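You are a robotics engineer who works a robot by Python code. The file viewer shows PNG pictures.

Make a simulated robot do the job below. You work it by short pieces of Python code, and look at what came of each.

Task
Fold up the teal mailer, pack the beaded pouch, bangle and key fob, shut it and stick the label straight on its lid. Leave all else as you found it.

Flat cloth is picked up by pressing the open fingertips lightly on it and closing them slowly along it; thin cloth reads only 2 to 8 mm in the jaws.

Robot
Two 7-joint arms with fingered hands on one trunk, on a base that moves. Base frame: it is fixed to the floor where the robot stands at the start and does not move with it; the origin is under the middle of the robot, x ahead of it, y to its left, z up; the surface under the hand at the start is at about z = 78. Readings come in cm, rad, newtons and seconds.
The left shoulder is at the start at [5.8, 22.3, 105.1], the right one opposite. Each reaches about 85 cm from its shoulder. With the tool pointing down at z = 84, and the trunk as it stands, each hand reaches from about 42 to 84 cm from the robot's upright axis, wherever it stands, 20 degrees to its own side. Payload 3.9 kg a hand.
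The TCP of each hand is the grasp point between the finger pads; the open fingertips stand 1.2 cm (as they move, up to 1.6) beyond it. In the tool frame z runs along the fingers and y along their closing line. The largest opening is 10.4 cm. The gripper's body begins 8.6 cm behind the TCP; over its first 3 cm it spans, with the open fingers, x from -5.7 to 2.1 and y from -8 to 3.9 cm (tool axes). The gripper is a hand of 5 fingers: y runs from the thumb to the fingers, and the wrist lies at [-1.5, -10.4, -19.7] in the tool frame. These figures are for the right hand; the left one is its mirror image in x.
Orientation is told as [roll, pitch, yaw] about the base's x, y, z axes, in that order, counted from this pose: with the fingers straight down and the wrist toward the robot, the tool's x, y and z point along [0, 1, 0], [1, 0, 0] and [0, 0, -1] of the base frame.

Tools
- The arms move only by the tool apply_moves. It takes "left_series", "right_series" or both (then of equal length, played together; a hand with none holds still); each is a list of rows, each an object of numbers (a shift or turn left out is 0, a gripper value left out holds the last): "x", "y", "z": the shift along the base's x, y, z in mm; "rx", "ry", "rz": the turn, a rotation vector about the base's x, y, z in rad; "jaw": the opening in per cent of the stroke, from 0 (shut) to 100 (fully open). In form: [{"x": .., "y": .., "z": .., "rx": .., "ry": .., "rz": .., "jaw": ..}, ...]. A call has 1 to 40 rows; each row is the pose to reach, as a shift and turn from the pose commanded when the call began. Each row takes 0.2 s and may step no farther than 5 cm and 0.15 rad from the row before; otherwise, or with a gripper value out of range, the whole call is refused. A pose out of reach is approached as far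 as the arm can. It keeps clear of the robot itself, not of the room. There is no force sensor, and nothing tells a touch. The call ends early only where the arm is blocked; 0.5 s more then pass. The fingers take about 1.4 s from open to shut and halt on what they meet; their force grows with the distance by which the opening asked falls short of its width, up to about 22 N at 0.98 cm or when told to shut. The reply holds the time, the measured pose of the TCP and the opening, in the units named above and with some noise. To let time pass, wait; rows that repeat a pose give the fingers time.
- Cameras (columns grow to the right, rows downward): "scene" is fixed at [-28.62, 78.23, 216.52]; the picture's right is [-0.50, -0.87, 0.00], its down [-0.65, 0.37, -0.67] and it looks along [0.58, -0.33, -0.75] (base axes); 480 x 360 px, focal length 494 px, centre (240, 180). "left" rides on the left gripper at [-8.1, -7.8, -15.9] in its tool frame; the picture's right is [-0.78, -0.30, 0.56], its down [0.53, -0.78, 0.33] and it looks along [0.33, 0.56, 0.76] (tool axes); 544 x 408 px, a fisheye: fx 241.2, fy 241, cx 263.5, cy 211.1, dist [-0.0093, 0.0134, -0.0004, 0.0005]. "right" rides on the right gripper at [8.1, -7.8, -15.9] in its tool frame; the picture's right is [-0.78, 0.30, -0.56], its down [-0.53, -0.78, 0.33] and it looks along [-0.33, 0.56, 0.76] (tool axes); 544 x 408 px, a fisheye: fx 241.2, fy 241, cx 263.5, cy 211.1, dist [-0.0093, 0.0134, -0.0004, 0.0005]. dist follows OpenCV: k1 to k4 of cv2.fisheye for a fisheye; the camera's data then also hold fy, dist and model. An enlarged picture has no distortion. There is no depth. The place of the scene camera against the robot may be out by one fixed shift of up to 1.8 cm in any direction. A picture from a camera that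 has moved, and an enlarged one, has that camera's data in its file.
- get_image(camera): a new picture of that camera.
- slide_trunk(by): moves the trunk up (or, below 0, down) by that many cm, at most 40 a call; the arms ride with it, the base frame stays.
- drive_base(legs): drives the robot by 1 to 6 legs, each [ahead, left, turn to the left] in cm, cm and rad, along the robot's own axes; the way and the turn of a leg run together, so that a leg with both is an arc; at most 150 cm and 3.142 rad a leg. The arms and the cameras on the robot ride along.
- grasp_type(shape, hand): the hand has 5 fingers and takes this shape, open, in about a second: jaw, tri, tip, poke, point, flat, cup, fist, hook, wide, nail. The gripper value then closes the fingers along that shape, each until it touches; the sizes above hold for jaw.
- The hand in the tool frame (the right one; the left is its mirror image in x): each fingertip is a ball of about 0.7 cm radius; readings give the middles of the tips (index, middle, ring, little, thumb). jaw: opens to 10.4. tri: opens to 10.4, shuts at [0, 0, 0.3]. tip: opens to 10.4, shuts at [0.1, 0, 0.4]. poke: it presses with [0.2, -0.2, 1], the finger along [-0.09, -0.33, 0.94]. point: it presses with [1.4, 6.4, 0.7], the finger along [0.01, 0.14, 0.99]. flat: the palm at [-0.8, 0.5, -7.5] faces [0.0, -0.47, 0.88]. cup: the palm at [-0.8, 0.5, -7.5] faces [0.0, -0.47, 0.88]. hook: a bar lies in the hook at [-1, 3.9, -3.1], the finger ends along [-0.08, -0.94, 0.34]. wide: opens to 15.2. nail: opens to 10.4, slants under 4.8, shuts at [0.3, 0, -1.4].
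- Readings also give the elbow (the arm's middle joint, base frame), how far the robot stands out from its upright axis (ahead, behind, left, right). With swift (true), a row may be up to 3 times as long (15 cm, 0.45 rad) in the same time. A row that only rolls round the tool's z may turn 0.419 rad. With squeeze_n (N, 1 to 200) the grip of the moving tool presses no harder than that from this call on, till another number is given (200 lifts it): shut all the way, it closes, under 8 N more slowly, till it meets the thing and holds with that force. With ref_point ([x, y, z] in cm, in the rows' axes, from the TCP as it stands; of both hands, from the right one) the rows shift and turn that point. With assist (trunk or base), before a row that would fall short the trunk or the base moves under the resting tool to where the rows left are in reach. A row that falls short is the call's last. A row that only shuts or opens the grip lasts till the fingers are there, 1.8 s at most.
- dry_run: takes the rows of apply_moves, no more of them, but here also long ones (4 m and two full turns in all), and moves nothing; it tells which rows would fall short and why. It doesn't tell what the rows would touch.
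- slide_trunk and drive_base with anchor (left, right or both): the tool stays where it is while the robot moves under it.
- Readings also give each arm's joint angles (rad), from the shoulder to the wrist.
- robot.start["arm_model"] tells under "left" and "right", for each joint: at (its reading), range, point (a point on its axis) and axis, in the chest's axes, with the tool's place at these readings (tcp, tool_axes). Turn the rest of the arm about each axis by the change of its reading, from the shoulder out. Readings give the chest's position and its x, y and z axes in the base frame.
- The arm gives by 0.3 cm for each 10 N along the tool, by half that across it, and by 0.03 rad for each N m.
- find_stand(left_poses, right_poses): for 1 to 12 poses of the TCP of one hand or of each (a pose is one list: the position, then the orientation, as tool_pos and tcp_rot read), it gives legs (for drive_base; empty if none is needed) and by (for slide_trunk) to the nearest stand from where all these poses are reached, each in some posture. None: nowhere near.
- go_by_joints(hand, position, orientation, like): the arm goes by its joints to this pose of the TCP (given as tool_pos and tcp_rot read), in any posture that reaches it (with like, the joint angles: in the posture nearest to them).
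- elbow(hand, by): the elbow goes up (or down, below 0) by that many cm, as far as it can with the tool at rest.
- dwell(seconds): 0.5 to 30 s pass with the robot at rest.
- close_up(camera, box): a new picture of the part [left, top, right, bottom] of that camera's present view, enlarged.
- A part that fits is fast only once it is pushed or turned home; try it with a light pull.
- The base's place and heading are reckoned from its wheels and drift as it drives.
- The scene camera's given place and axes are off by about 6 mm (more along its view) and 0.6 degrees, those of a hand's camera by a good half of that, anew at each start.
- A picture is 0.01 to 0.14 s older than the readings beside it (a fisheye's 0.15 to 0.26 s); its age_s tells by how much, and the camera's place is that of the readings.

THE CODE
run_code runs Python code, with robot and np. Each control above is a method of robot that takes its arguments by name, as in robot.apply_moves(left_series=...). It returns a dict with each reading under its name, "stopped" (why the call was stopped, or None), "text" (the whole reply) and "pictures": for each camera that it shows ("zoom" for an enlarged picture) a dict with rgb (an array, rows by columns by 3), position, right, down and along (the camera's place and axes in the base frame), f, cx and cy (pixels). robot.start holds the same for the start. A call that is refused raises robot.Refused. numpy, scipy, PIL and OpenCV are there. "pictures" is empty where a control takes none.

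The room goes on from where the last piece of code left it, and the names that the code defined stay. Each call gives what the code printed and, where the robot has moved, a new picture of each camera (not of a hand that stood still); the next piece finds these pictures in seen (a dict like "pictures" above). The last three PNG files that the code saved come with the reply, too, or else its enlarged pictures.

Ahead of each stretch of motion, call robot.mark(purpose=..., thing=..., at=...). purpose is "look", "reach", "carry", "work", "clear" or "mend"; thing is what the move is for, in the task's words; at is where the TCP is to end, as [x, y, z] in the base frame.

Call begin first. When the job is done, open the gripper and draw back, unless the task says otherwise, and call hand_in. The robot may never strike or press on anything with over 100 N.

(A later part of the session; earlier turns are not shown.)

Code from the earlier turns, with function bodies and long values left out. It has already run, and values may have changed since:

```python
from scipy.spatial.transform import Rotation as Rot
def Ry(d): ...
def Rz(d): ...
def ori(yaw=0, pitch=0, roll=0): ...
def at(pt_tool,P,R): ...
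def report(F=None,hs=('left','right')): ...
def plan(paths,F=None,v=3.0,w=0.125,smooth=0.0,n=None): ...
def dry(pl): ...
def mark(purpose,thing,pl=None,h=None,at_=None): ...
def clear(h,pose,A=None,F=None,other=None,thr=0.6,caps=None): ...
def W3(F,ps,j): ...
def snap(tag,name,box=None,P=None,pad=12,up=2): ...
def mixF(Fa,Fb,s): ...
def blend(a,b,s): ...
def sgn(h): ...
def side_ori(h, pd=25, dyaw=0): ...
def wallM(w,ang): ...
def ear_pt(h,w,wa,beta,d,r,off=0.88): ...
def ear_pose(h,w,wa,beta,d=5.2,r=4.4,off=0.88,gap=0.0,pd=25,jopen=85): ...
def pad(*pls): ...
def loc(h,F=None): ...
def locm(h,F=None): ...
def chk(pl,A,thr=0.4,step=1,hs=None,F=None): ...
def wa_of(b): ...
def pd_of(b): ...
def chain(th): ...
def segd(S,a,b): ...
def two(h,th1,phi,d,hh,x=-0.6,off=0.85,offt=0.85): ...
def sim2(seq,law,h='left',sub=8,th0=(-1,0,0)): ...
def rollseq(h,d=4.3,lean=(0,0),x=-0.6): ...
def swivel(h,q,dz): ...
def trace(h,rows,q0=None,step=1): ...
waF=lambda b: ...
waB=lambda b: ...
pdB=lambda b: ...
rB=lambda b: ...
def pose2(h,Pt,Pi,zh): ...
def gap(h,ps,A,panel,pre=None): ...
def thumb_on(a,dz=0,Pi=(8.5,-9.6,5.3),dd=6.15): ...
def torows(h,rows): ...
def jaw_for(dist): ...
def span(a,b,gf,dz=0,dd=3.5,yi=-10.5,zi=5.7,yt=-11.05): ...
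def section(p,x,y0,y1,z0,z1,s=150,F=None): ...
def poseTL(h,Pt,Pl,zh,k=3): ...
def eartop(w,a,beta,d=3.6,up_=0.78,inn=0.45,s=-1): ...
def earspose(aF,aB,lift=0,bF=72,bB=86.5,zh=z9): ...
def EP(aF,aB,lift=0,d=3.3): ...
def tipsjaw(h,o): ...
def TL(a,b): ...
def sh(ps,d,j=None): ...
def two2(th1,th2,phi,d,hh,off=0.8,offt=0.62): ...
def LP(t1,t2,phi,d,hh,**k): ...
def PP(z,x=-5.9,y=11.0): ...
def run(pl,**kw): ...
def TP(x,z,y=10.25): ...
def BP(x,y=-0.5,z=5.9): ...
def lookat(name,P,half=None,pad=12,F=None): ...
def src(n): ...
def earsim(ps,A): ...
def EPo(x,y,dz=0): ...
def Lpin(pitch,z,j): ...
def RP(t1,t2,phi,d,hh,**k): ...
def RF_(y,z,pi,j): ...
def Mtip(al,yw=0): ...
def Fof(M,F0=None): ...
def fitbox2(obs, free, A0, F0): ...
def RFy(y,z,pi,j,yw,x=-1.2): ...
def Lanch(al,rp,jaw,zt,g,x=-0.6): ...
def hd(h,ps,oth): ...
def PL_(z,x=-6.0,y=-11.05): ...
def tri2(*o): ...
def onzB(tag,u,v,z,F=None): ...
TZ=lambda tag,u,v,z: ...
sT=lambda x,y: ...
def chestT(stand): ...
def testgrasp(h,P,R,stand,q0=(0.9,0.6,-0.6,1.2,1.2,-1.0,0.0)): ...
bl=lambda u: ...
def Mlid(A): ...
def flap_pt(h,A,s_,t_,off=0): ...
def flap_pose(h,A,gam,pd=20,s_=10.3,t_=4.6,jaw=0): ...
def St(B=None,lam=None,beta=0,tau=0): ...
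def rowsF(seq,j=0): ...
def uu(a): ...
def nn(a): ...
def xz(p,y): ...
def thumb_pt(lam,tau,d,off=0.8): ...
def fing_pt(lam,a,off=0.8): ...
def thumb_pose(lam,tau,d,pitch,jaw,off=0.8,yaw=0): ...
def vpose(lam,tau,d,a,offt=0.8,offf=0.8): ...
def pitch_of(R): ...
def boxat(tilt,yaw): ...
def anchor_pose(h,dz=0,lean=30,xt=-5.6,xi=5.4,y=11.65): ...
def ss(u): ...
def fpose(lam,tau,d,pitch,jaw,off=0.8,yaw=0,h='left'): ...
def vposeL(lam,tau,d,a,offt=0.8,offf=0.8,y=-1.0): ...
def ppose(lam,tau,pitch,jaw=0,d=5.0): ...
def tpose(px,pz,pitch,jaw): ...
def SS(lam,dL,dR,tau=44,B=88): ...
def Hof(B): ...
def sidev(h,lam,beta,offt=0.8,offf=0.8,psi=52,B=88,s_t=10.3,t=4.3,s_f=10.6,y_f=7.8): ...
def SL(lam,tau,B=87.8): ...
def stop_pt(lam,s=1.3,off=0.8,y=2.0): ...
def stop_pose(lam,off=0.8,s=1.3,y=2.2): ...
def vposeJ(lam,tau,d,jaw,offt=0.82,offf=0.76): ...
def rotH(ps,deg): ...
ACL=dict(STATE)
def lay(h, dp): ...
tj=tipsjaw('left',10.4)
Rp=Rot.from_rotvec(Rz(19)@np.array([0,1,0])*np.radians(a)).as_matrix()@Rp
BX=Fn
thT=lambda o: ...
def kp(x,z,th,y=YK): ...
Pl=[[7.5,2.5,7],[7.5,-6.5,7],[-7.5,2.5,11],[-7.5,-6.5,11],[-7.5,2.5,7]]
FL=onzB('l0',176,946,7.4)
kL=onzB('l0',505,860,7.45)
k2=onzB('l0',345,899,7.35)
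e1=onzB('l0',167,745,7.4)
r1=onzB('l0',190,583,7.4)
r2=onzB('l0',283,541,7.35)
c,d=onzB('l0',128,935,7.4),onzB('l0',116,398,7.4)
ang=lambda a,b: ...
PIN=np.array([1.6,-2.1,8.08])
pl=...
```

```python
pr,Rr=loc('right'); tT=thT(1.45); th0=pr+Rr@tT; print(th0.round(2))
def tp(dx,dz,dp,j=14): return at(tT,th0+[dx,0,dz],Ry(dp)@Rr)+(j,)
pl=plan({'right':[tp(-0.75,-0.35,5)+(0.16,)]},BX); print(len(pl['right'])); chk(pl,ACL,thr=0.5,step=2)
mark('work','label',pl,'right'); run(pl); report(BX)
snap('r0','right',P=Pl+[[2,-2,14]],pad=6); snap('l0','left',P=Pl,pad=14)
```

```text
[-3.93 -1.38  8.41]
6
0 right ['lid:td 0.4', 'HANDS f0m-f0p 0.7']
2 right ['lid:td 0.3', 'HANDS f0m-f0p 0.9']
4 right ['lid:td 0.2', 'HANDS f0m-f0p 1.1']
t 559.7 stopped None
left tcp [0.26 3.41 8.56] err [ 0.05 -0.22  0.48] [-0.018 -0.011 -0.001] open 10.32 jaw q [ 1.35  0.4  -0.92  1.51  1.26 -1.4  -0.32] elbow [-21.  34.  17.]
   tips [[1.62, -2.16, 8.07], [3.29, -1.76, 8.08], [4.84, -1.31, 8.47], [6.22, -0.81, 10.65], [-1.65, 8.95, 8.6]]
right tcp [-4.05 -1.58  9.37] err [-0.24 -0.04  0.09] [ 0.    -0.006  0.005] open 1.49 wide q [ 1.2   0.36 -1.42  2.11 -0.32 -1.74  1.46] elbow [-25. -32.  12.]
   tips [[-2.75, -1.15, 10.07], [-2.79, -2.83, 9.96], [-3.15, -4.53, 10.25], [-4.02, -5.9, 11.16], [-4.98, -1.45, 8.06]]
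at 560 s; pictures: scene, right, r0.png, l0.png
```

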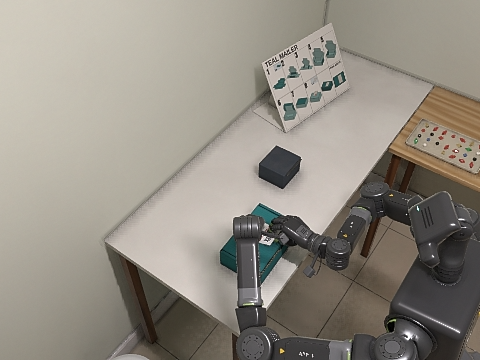

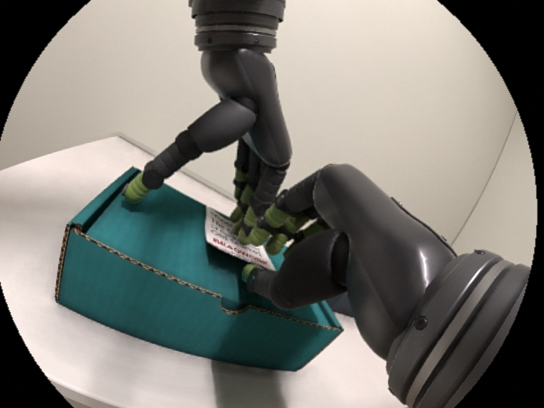

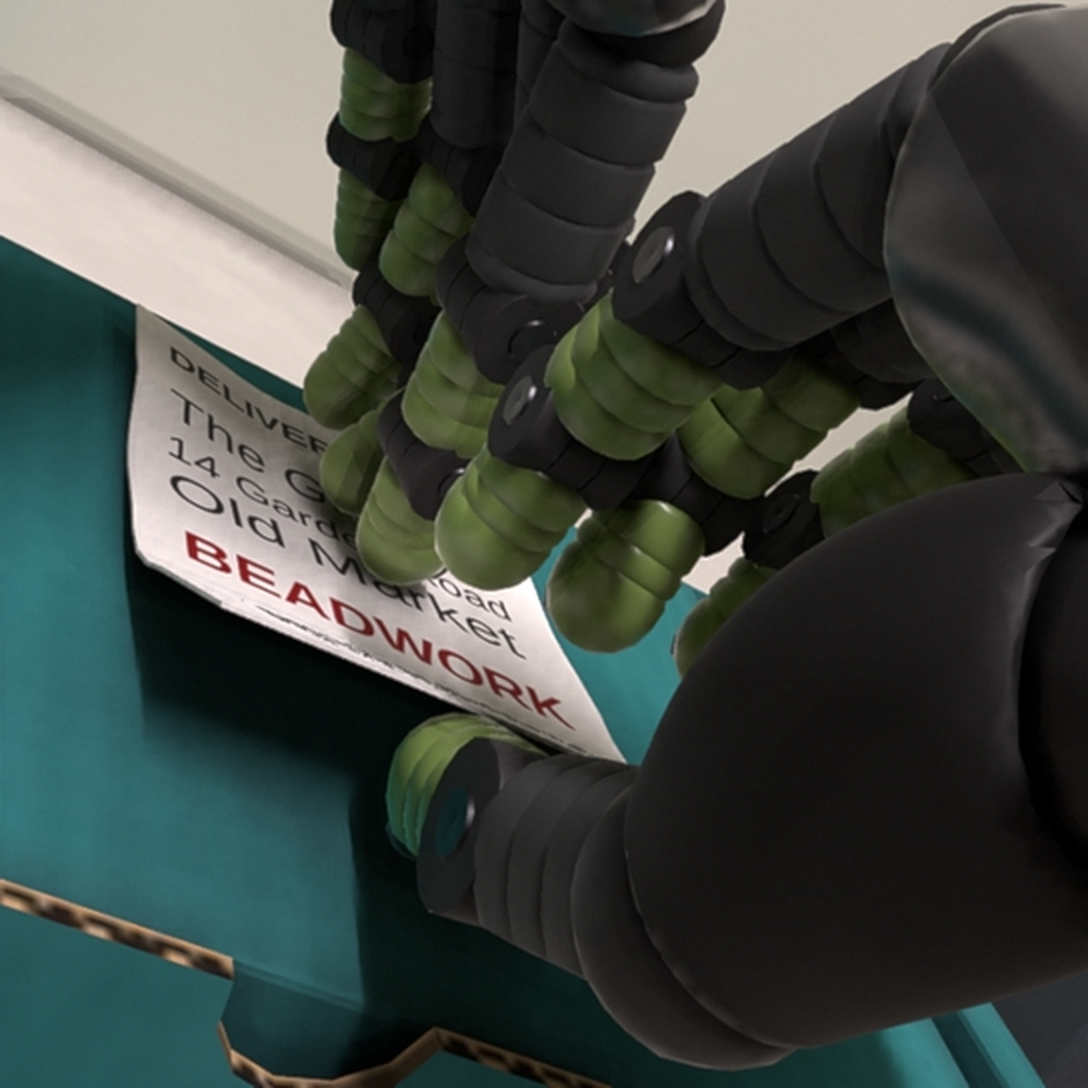

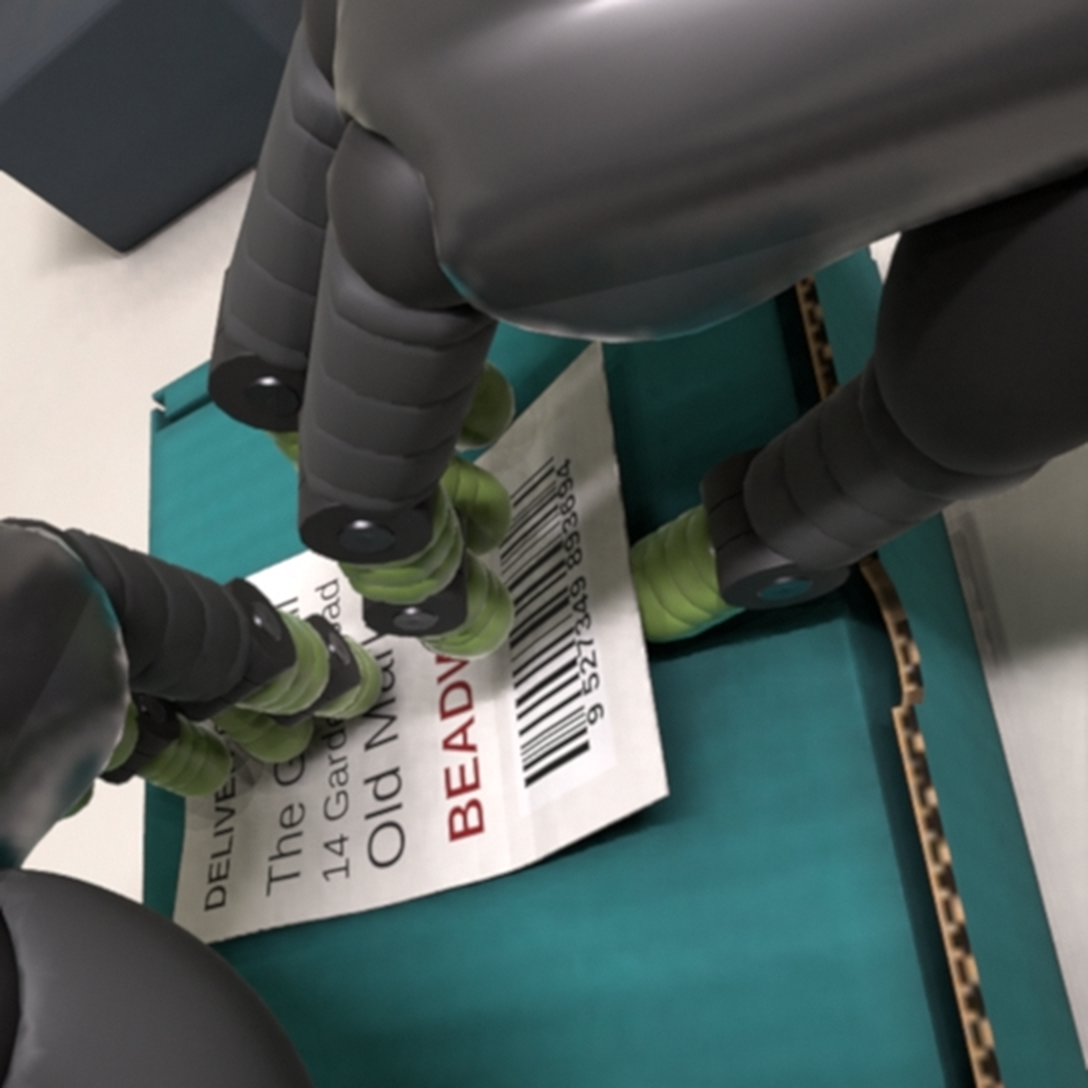

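```python
pl=plan({'right':[tp(-1.7,-0.2,6)+(0.35,),tp(-3.0,0.4,8)+(0.6,)]},BX,smooth=0.4); chk(pl,ACL,thr=0.3,step=1)
mark('clear','label',pl,'right'); run(pl); report(BX)
snap('r0','right',P=Pl+[[2,-2,14]],pad=6); snap('l0','left',P=Pl+[[6,5,7]],pad=14)
```

```text
0 right ['lid:td 0.2', 'HANDS f0m-f0p 1.4']
1 right ['lid:td 0.2', 'HANDS f0m-f0p 1.7']
2 right ['lid:td 0.3', 'HANDS f0p-palm0 2.0']
3 right ['HANDS f0p-palm0 2.3']
4 right ['HANDS f0p-palm0 2.6']
5 right ['HANDS f0p-palm0 2.8']
t 561.4 stopped None
left tcp [0.26 3.42 8.56] err [ 0.05 -0.22  0.48] [-0.018 -0.011 -0.001] open 10.32 jaw q [ 1.35  0.4  -0.92  1.51  1.26 -1.4  -0.31] elbow [-21.  34.  17.]
   tips [[1.62, -2.15, 8.07], [3.3, -1.75, 8.08], [4.84, -1.3, 8.47], [6.22, -0.8, 10.65], [-1.64, 8.96, 8.6]]
right tcp [-6.11 -1.61 10.02] err [-0.11 -0.07  0.04] [0.    0.001 0.008] open 1.49 wide q [ 1.2   0.35 -1.39  2.18 -0.26 -1.82  1.41] elbow [-25. -31.  11.]
   tips [[-4.77, -1.18, 10.64], [-4.81, -2.85, 10.53], [-5.15, -4.55, 10.84], [-5.95, -5.93, 11.81], [-7.11, -1.48, 8.77]]
at 561 s; pictures: scene, right, r0.png, l0.png
```

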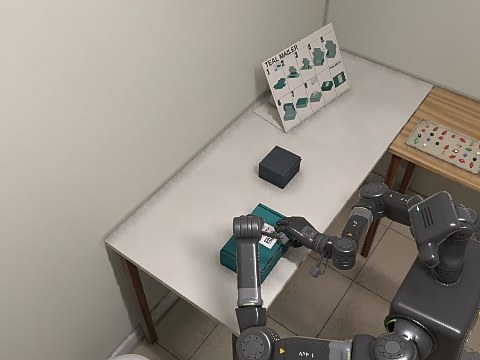

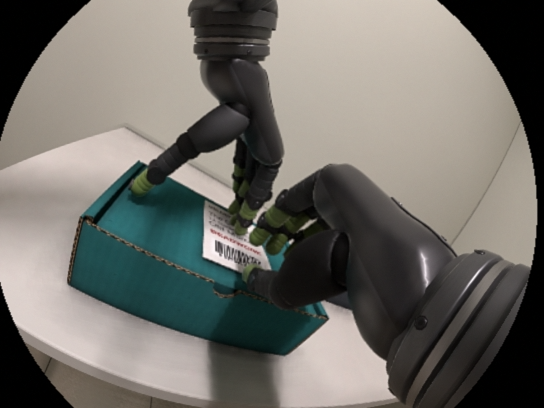

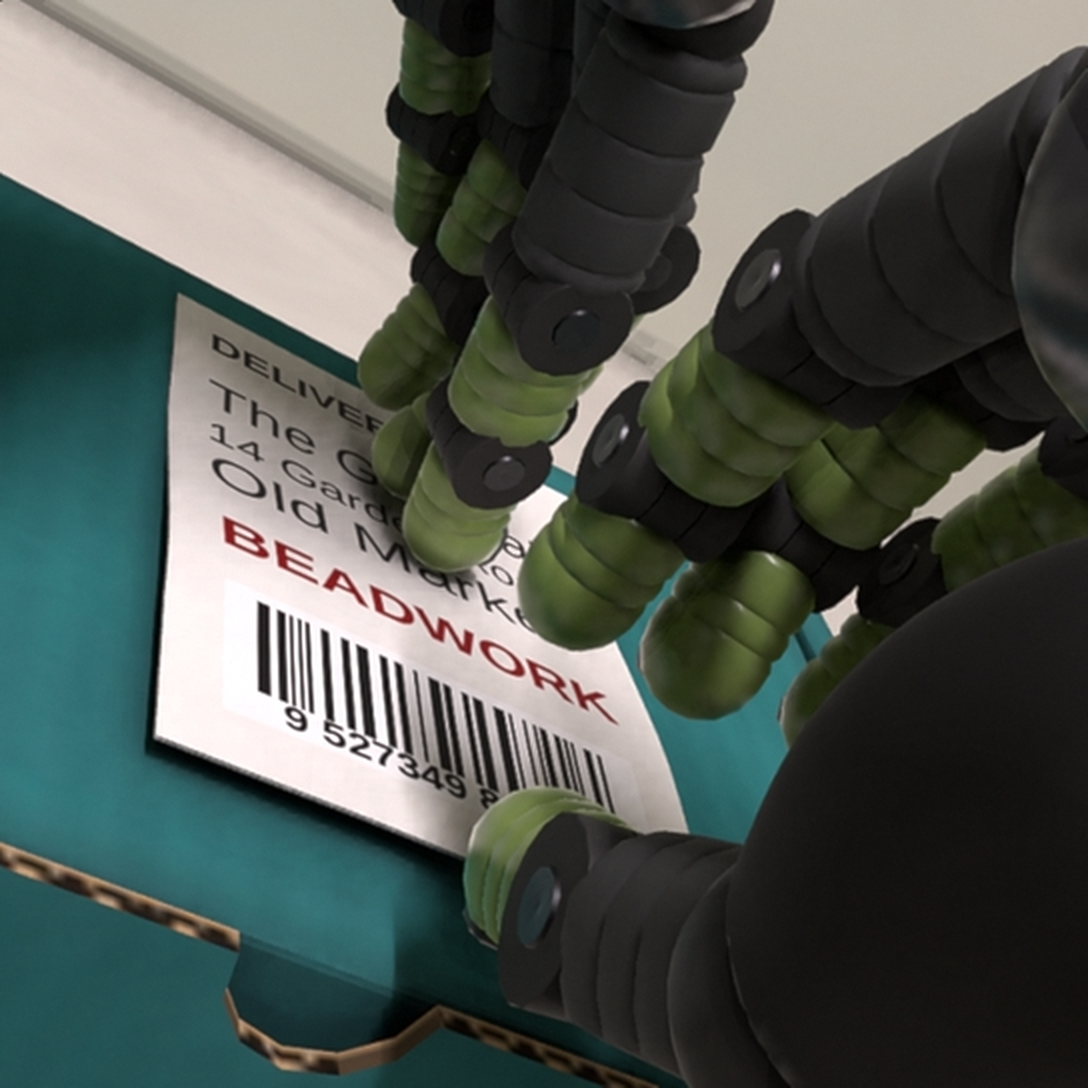

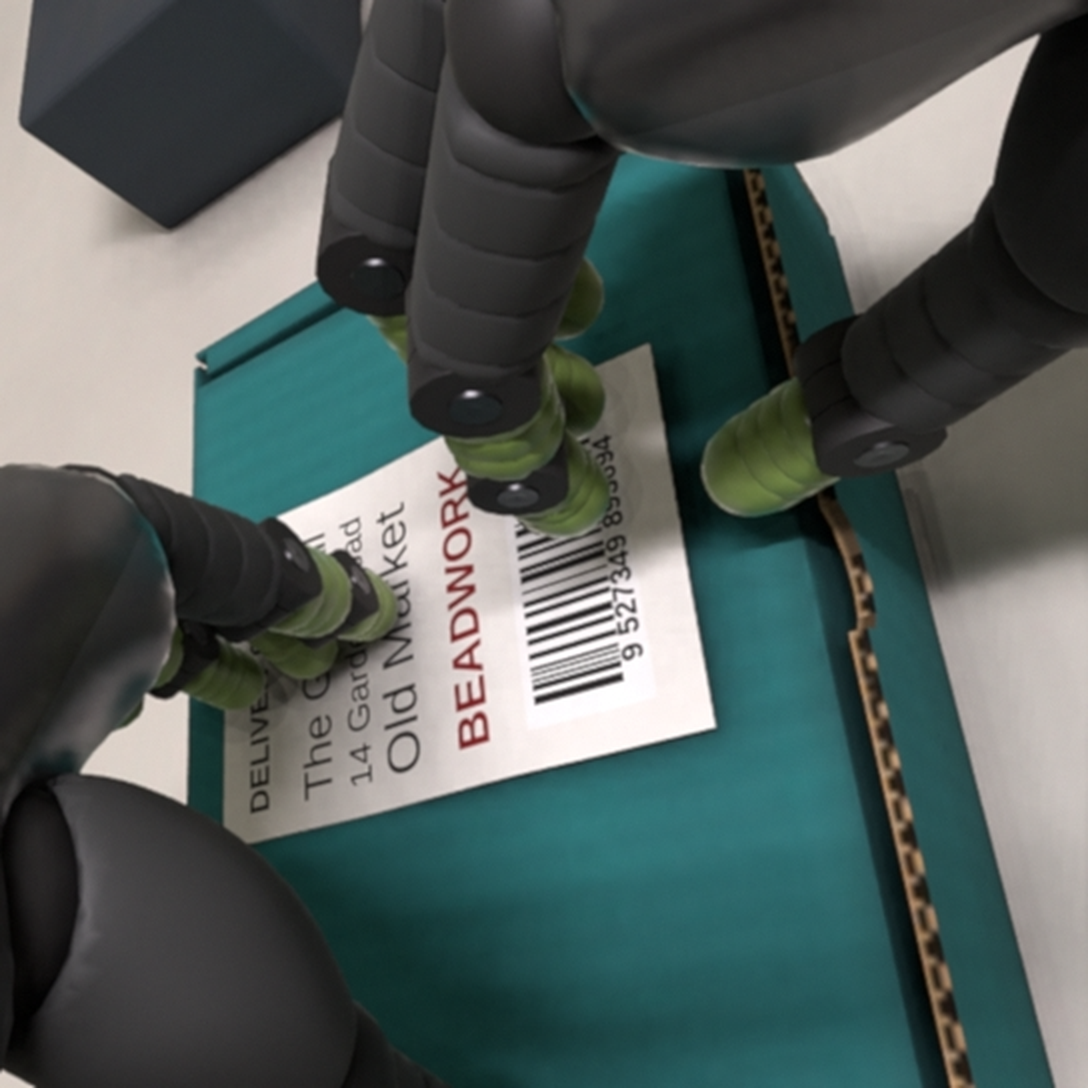

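```python
print('NL',onzB('l0',717,728,7.3).round(2),'NR',onzB('l0',650,344,7.3).round(2),'left edge far',onzB('l0',252,843,7.4).round(2))
Rd=Rot.from_rotvec(Rz(19)@np.array([1,0,0])*np.radians(4)).as_matrix()@Rp
mid=(tj[0]+tj[1])/2
print('tips rel',((tj-mid)@Rd.T).round(2))
zc=lambda x: 8.07+0.017*(x-2.4)
def row(x,y,dz,R=None): 
    p,R=at(mid,[x,y,zc(x)+dz],Rd if R is None else R); return W3(BX,(p,R),100.)
def dabs(start,cells,Rs0=None):
    rows=[]; x0,y0=start
    for x,y in cells:
        rows+=[row(x0,y0,0.1,Rs0),row(x0+0.1*(x-x0),y0+0.1*(y-y0),0.85,Rs0),row((x0+x)/2,(y0+y)/2,1.15),row(x0+0.95*(x-x0),y0+0.95*(y-y0),0.8),row(x,y,0.05),row(x,y,-0.45),row(x,y,-0.65)]
        x0,y0=x,y; Rs0=None
    return rows
pl0,Rl0=loc('left'); c0=pl0+Rl0@mid; print(c0.round(2))
L=dabs(c0[:2],[(4.3,0.5),(4.3,-4.0)],Rl0)
pr,Rr=loc('right'); Rf=ori(0,45,0)
PR=plan({'right':[(pr+[-1.2,-1.0,2.2],Rr,30,1.0),(np.array([-7,-10,17]),Rf,70,2.6),(np.array([-2,-24,22]),Rf,100,2.6)]},BX,smooth=0.8,n=len(L))
pl={'left':L,'right':PR['right']}; print(len(L)); chk(pl,ACL,thr=0.3,hs=['right']); 
print([c for c in clear('left',L[6],ACL,thr=1.0)]); trace('right',pl['right'],step=4); print(dry(pl)['text'][:60])
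```

```text
NL [-5.35  2.02  7.3 ] NR [-5.29 -5.59  7.3 ] left edge far [5.23 2.06 7.4 ]
tips rel [[-0.8  -0.28 -0.02]
 [ 0.8   0.28  0.02]
 [ 2.43  0.67  0.53]
 [ 3.69  1.17  2.56]
 [-4.11 11.    1.57]]
[ 2.4  -1.82  7.44]
14
['B:f2d 0.3', 'lid:f0d -0.6', 'oL:td 0.7', 'sL:td 0.7', 'iL:td 0.7']
0 0.0 [ 1.17  0.34 -1.36  2.18 -0.27 -1.83  1.38] el [-25. -31.  11.] wr [-27.  -2.  19.] 33.0
4 0.0 [ 1.12  0.45 -1.2   2.34 -0.25 -1.78  1.21] el [-27. -35.  10.] wr [-28.  -7.  22.] 28.0
8 0.0 [ 1.11  0.77 -0.98  2.43 -0.04 -1.52  1.15] el [-32. -43.  14.] wr [-27. -16.  25.] 26.0
12 0.0 [ 1.12  1.05 -0.82  2.34  0.22 -1.21  1.14] el [-38. -49.  18.] wr [-24. -24.  28.] 28.0
13 0.0 [ 1.12  1.08 -0.8   2.32  0.25 -1.17  1.13] el [-39. -50.  19.] wr [-23. -26.  29.] 29.0
dry 14 every row is in reach
left fingertips at the last pose, as now bent (base frame): [[53.9, 25.7, 85.4], [55.3, 26.7, 85.4], [56.6, 27.8, 85.8], [57.6, 28.8, 88.0], [46.1, 34.1, 87.0]]
right fingertips at the last pose, as now bent (base frame): [[58.7, 6.5, 100.9], [59.5, 5.0, 101.0], [60.0, 3.4, 101.2], [60.0, 1.8, 102.2], [57.0, 5.0, 98.8]]
every row is in reach
left fingertips at the last pose, as n
at 561 s; pictures: scene
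```

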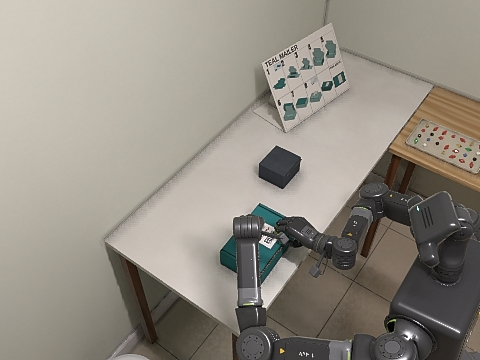

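```python
Rf=ori(0,42,0)
L=dabs(c0[:2],[(4.2,0.5),(4.2,-4.0)],Rl0)
PR=plan({'right':[(pr+[-0.8,-1.0,2.2],Rr,30,1.0),(np.array([-5.0,-10,16]),Rf,70,2.6),(np.array([0.5,-24,21]),Rf,100,2.6)]},BX,smooth=0.8,n=len(L))
pl={'left':L,'right':PR['right']}; chk(pl,ACL,thr=0.3,hs=['right'])
mark('work','label',pl,'left'); run(pl); report(BX)
Pb=[[7.5,4,7],[7.5,-8,7],[-7.5,4,7],[-7.5,-8,7]]
snap('r0','right',P=Pb,pad=6); snap('l0','left',P=Pb,pad=6)
```

```text
0 right ['HANDS f0p-palm0 3.0']
t 565.5 stopped None
left tcp [2.01 1.09 9.07] err [-0.01 -0.31  0.57] [-0.014 -0.014 -0.002] open 10.32 jaw q [ 1.43  0.28 -0.96  1.35  1.23 -1.44 -0.34] elbow [-19.  30.  18.]
   tips [[3.35, -4.43, 8.16], [5.06, -4.04, 8.15], [6.58, -3.61, 8.56], [8.01, -3.27, 10.74], [0.11, 6.62, 9.54]]
right tcp [  0.23 -24.04  20.99] err [-0.27 -0.04 -0.01] [ 0.003 -0.001  0.003] open 10.53 wide q [ 1.35  1.1  -1.05  2.22  0.3  -1.11  1.2 ] elbow [-38. -50.  22.]
   tips [[4.64, -23.47, 24.72], [4.85, -25.21, 24.65], [4.68, -26.83, 25.04], [3.15, -28.41, 26.17], [-4.06, -23.97, 16.93]]
at 566 s; pictures: scene, right, left, r0.png, l0.png
```

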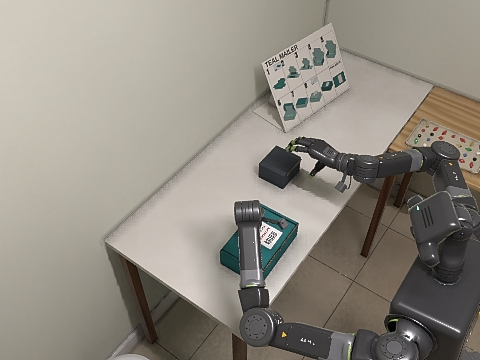

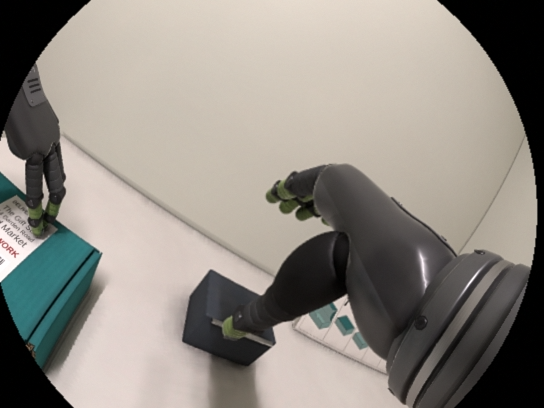

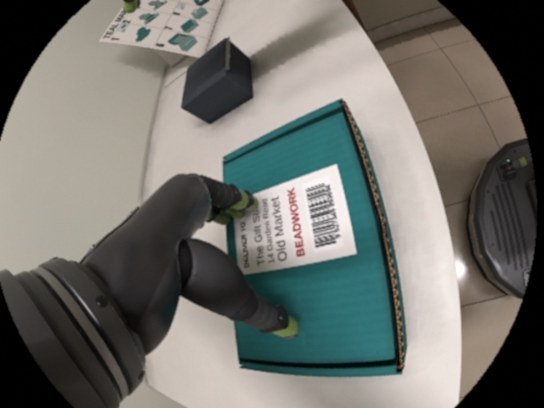

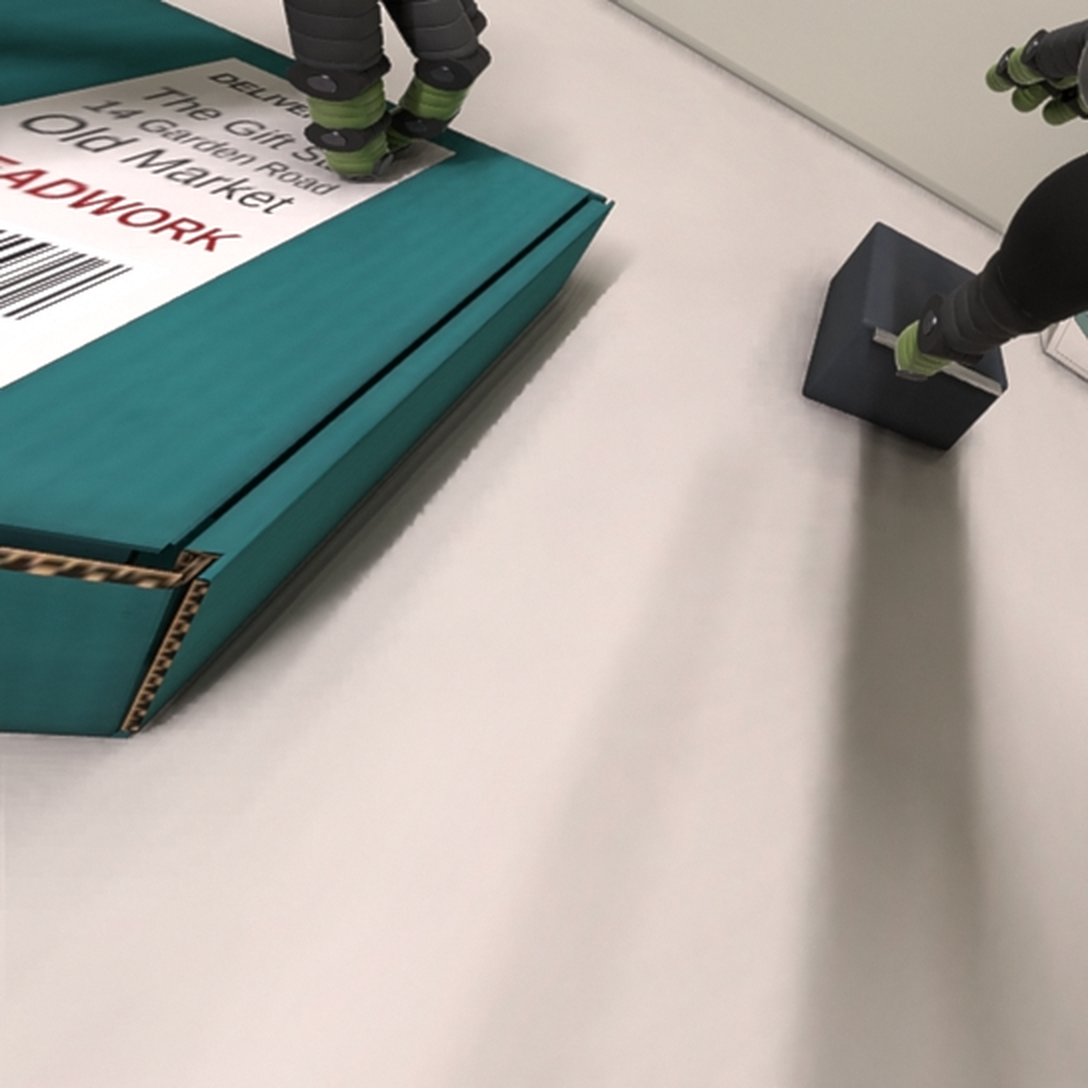

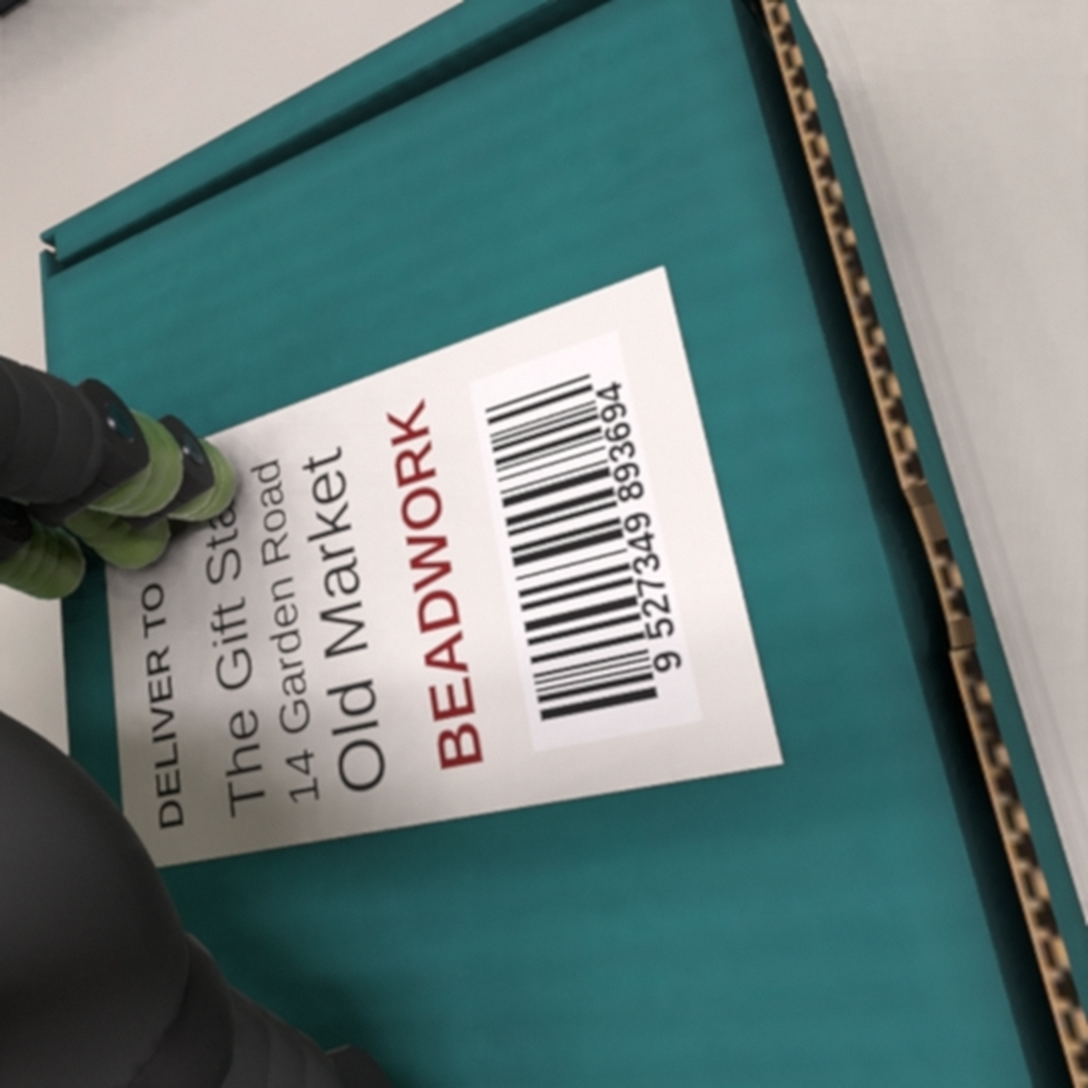

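```python
L=dabs((4.2,-4.0),[(0.25,-3.8),(0.25,0.6),(-3.6,0.6),(-3.6,-3.8)])
pl={'left':L}; print(len(L),dry(pl)['text'][:40]); print(clear('left',L[20],ACL,thr=1.0))
mark('work','label',pl,'left'); run(pl); report(BX,('left',))
snap('s0','scene',[215,200,315,290]); snap('l0','left',P=Pb,pad=10)
```

```text
dry 28 every row is in reach
left fingertips at the last pose, as now bent (base frame): [[46.8, 22.3, 85.3], [48.0, 23.5, 85.3], [49.4, 24.5, 85.7], [50.4, 25.5, 87.8], [39.0, 30.8, 86.9]]
28 every row is in reach
left fingertips at
['F:td 0.8', 'lid:f0d -0.6', 'eFL:td 1.0', 'oL:td 0.6', 'sL:td 0.7', 'iL:td 0.7']
t 571.4 stopped None
left tcp [-5.67  1.27  8.82] err [ 0.11 -0.33  0.46] [-0.008 -0.012 -0.001] open 10.19 jaw q [ 1.35  0.38 -0.97  1.71  1.21 -1.5  -0.11] elbow [-21.  33.  16.]
   tips [[-4.32, -4.24, 7.87], [-2.62, -3.85, 7.86], [-1.1, -3.41, 8.27], [0.34, -3.09, 10.44], [-7.57, 6.79, 9.33]]
at 571 s; pictures: scene, left, s0.png, l0.png
```

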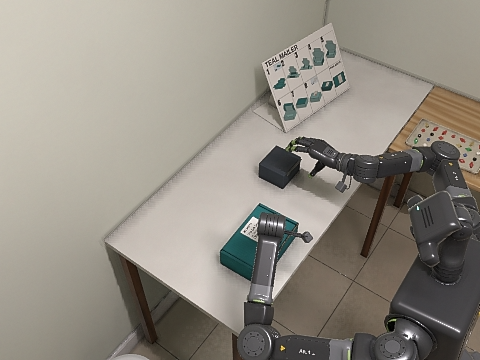

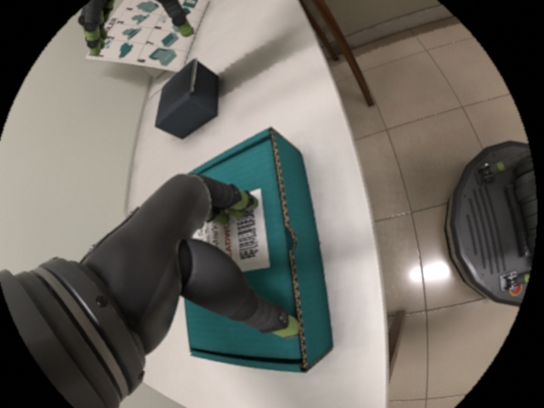

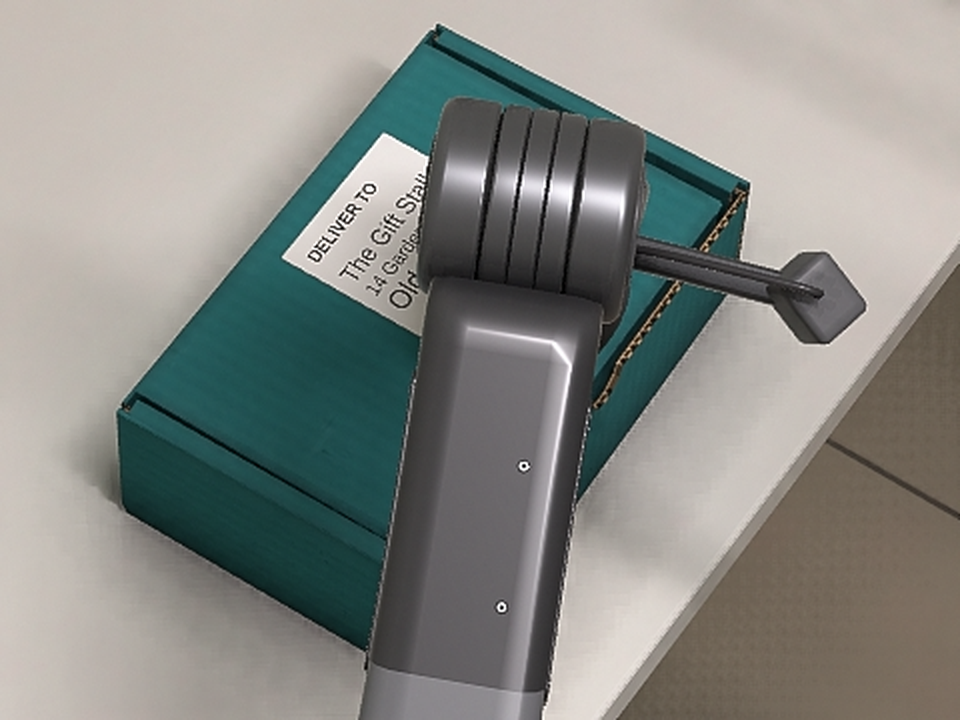

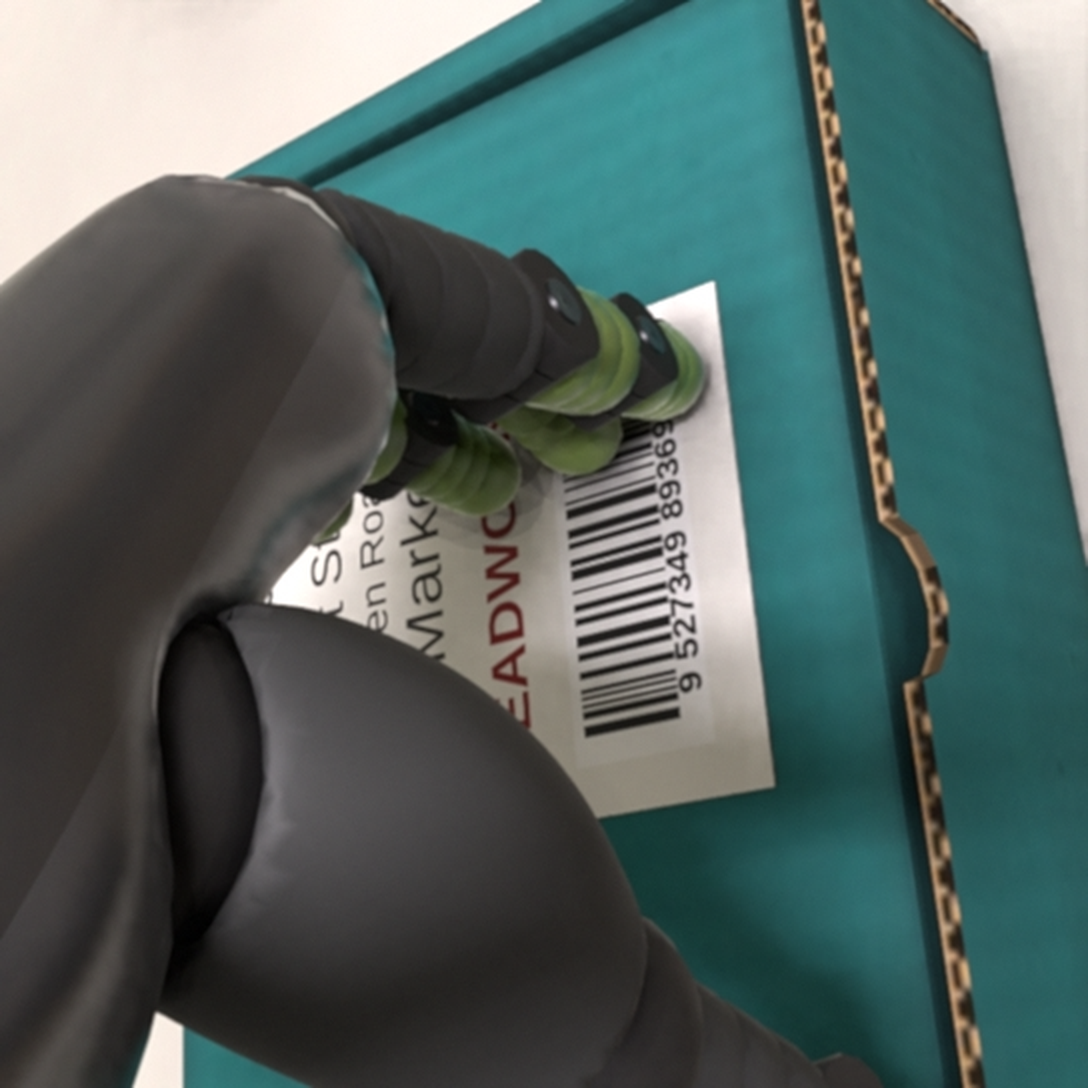

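```python
rows=[]; st=(-3.6,-3.8)
for c,hold in (((-3.9,-1.5),1),((-1.7,0.9),3),((2.15,0.9),3)):
    rows+=dabs(st,[c])+[row(*c,-0.65-0.02*(k+1)) for k in range(hold)]; st=c
pl={'left':rows}; print(len(rows))
mark('work','label',pl,'left'); run(pl); report(BX,('left',))
pl0,Rl0=loc('left'); Rend=ori(-71,15,0)
pl=plan({'left':[(pl0+[0,0,2.2],Rl0,100,1.2),(pl0+[0,6,8.5],blend((pl0,Rl0),(pl0,Rend),0.5)[1],100,2.6),(np.array([1.0,21,21]),Rend,100,2.6)]},BX,smooth=0.8)
chk({'left':pl['left'][2:]},ACL,thr=0.8); trace('left',pl['left'],step=20); print(dry(pl)['text'][:30])
```

```text
28
t 577.3 stopped None
left tcp [-0.06  5.97  8.81] err [-0.03 -0.33  0.41] [-0.012 -0.015 -0.004] open 10.2 jaw q [ 1.37  0.42 -0.91  1.51  1.26 -1.48 -0.34] elbow [-21.  35.  17.]
   tips [[1.28, 0.45, 7.89], [2.92, 0.86, 7.98], [4.5, 1.26, 8.29], [5.93, 1.59, 10.47], [-1.95, 11.5, 9.29]]
0 0.0 [ 1.39  0.44 -0.94  1.5   1.29 -1.48 -0.34] el [-21.  35.  18.] wr [-3. 14. 30.] 49.0
9 0.0 [ 1.43  0.8  -0.71  1.41  1.82 -1.44 -0.66] el [-27.  45.  22.] wr [-3. 36. 37.] 51.0
dry 10 every row is in reach
left fingertips at the last pose, as now bent (base frame): [[44.1, 42.7, 100.1], [45.4, 43.8, 100.2], [46.7, 45.0, 100.4], [47.3, 46.5, 102.3], [36.6, 51.0, 97.3]]
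every row is in reach
left fin
at 577 s; pictures: scene, left
```

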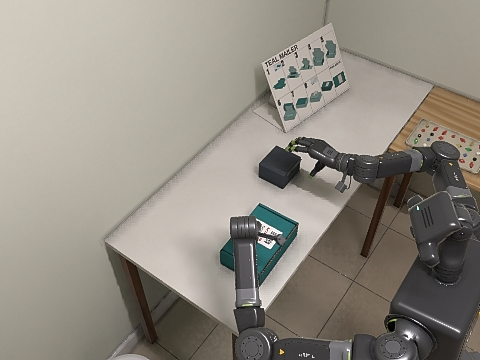

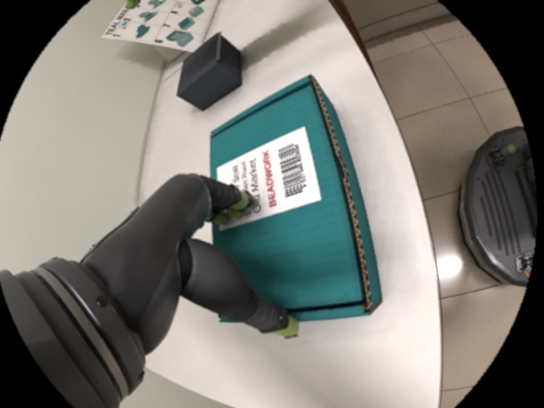

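```python
mark('clear','teal mailer',pl,'left'); run(pl); report(BX)
Pb2=[[8,12,7.4],[8,-12,7.4],[-8,12,7.4],[-8,-12,7.4],[-8,12,0],[8,12,0]]
snap('s0','scene',[212,197,312,292]); snap('l0','left',P=Pb2,pad=6); snap('s1','scene',[150,30,480,330])
```

```text
t 579.9 stopped None
left tcp [ 1.02 20.8  20.99] err [ 0.02 -0.2  -0.01] [ 0.004 -0.004 -0.   ] open 10.3 jaw q [ 1.35  0.72 -0.54  1.43  1.69 -1.54 -0.62] elbow [-26.  44.  19.]
   tips [[2.3, 15.32, 22.19], [3.88, 15.64, 22.14], [5.52, 16.22, 22.41], [6.7, 17.33, 24.39], [-0.79, 26.13, 19.36]]
right tcp [  0.44 -24.01  21.03] err [-0.06 -0.01  0.03] [0.001 0.    0.001] open 10.53 wide q [ 1.34  1.1  -1.06  2.22  0.3  -1.11  1.2 ] elbow [-37. -50.  22.]
   tips [[4.86, -23.44, 24.75], [5.06, -25.18, 24.69], [4.89, -26.8, 25.09], [3.36, -28.37, 26.22], [-3.85, -23.94, 16.97]]
at 580 s; pictures: scene, left, s0.png, l0.png, s1.png
```

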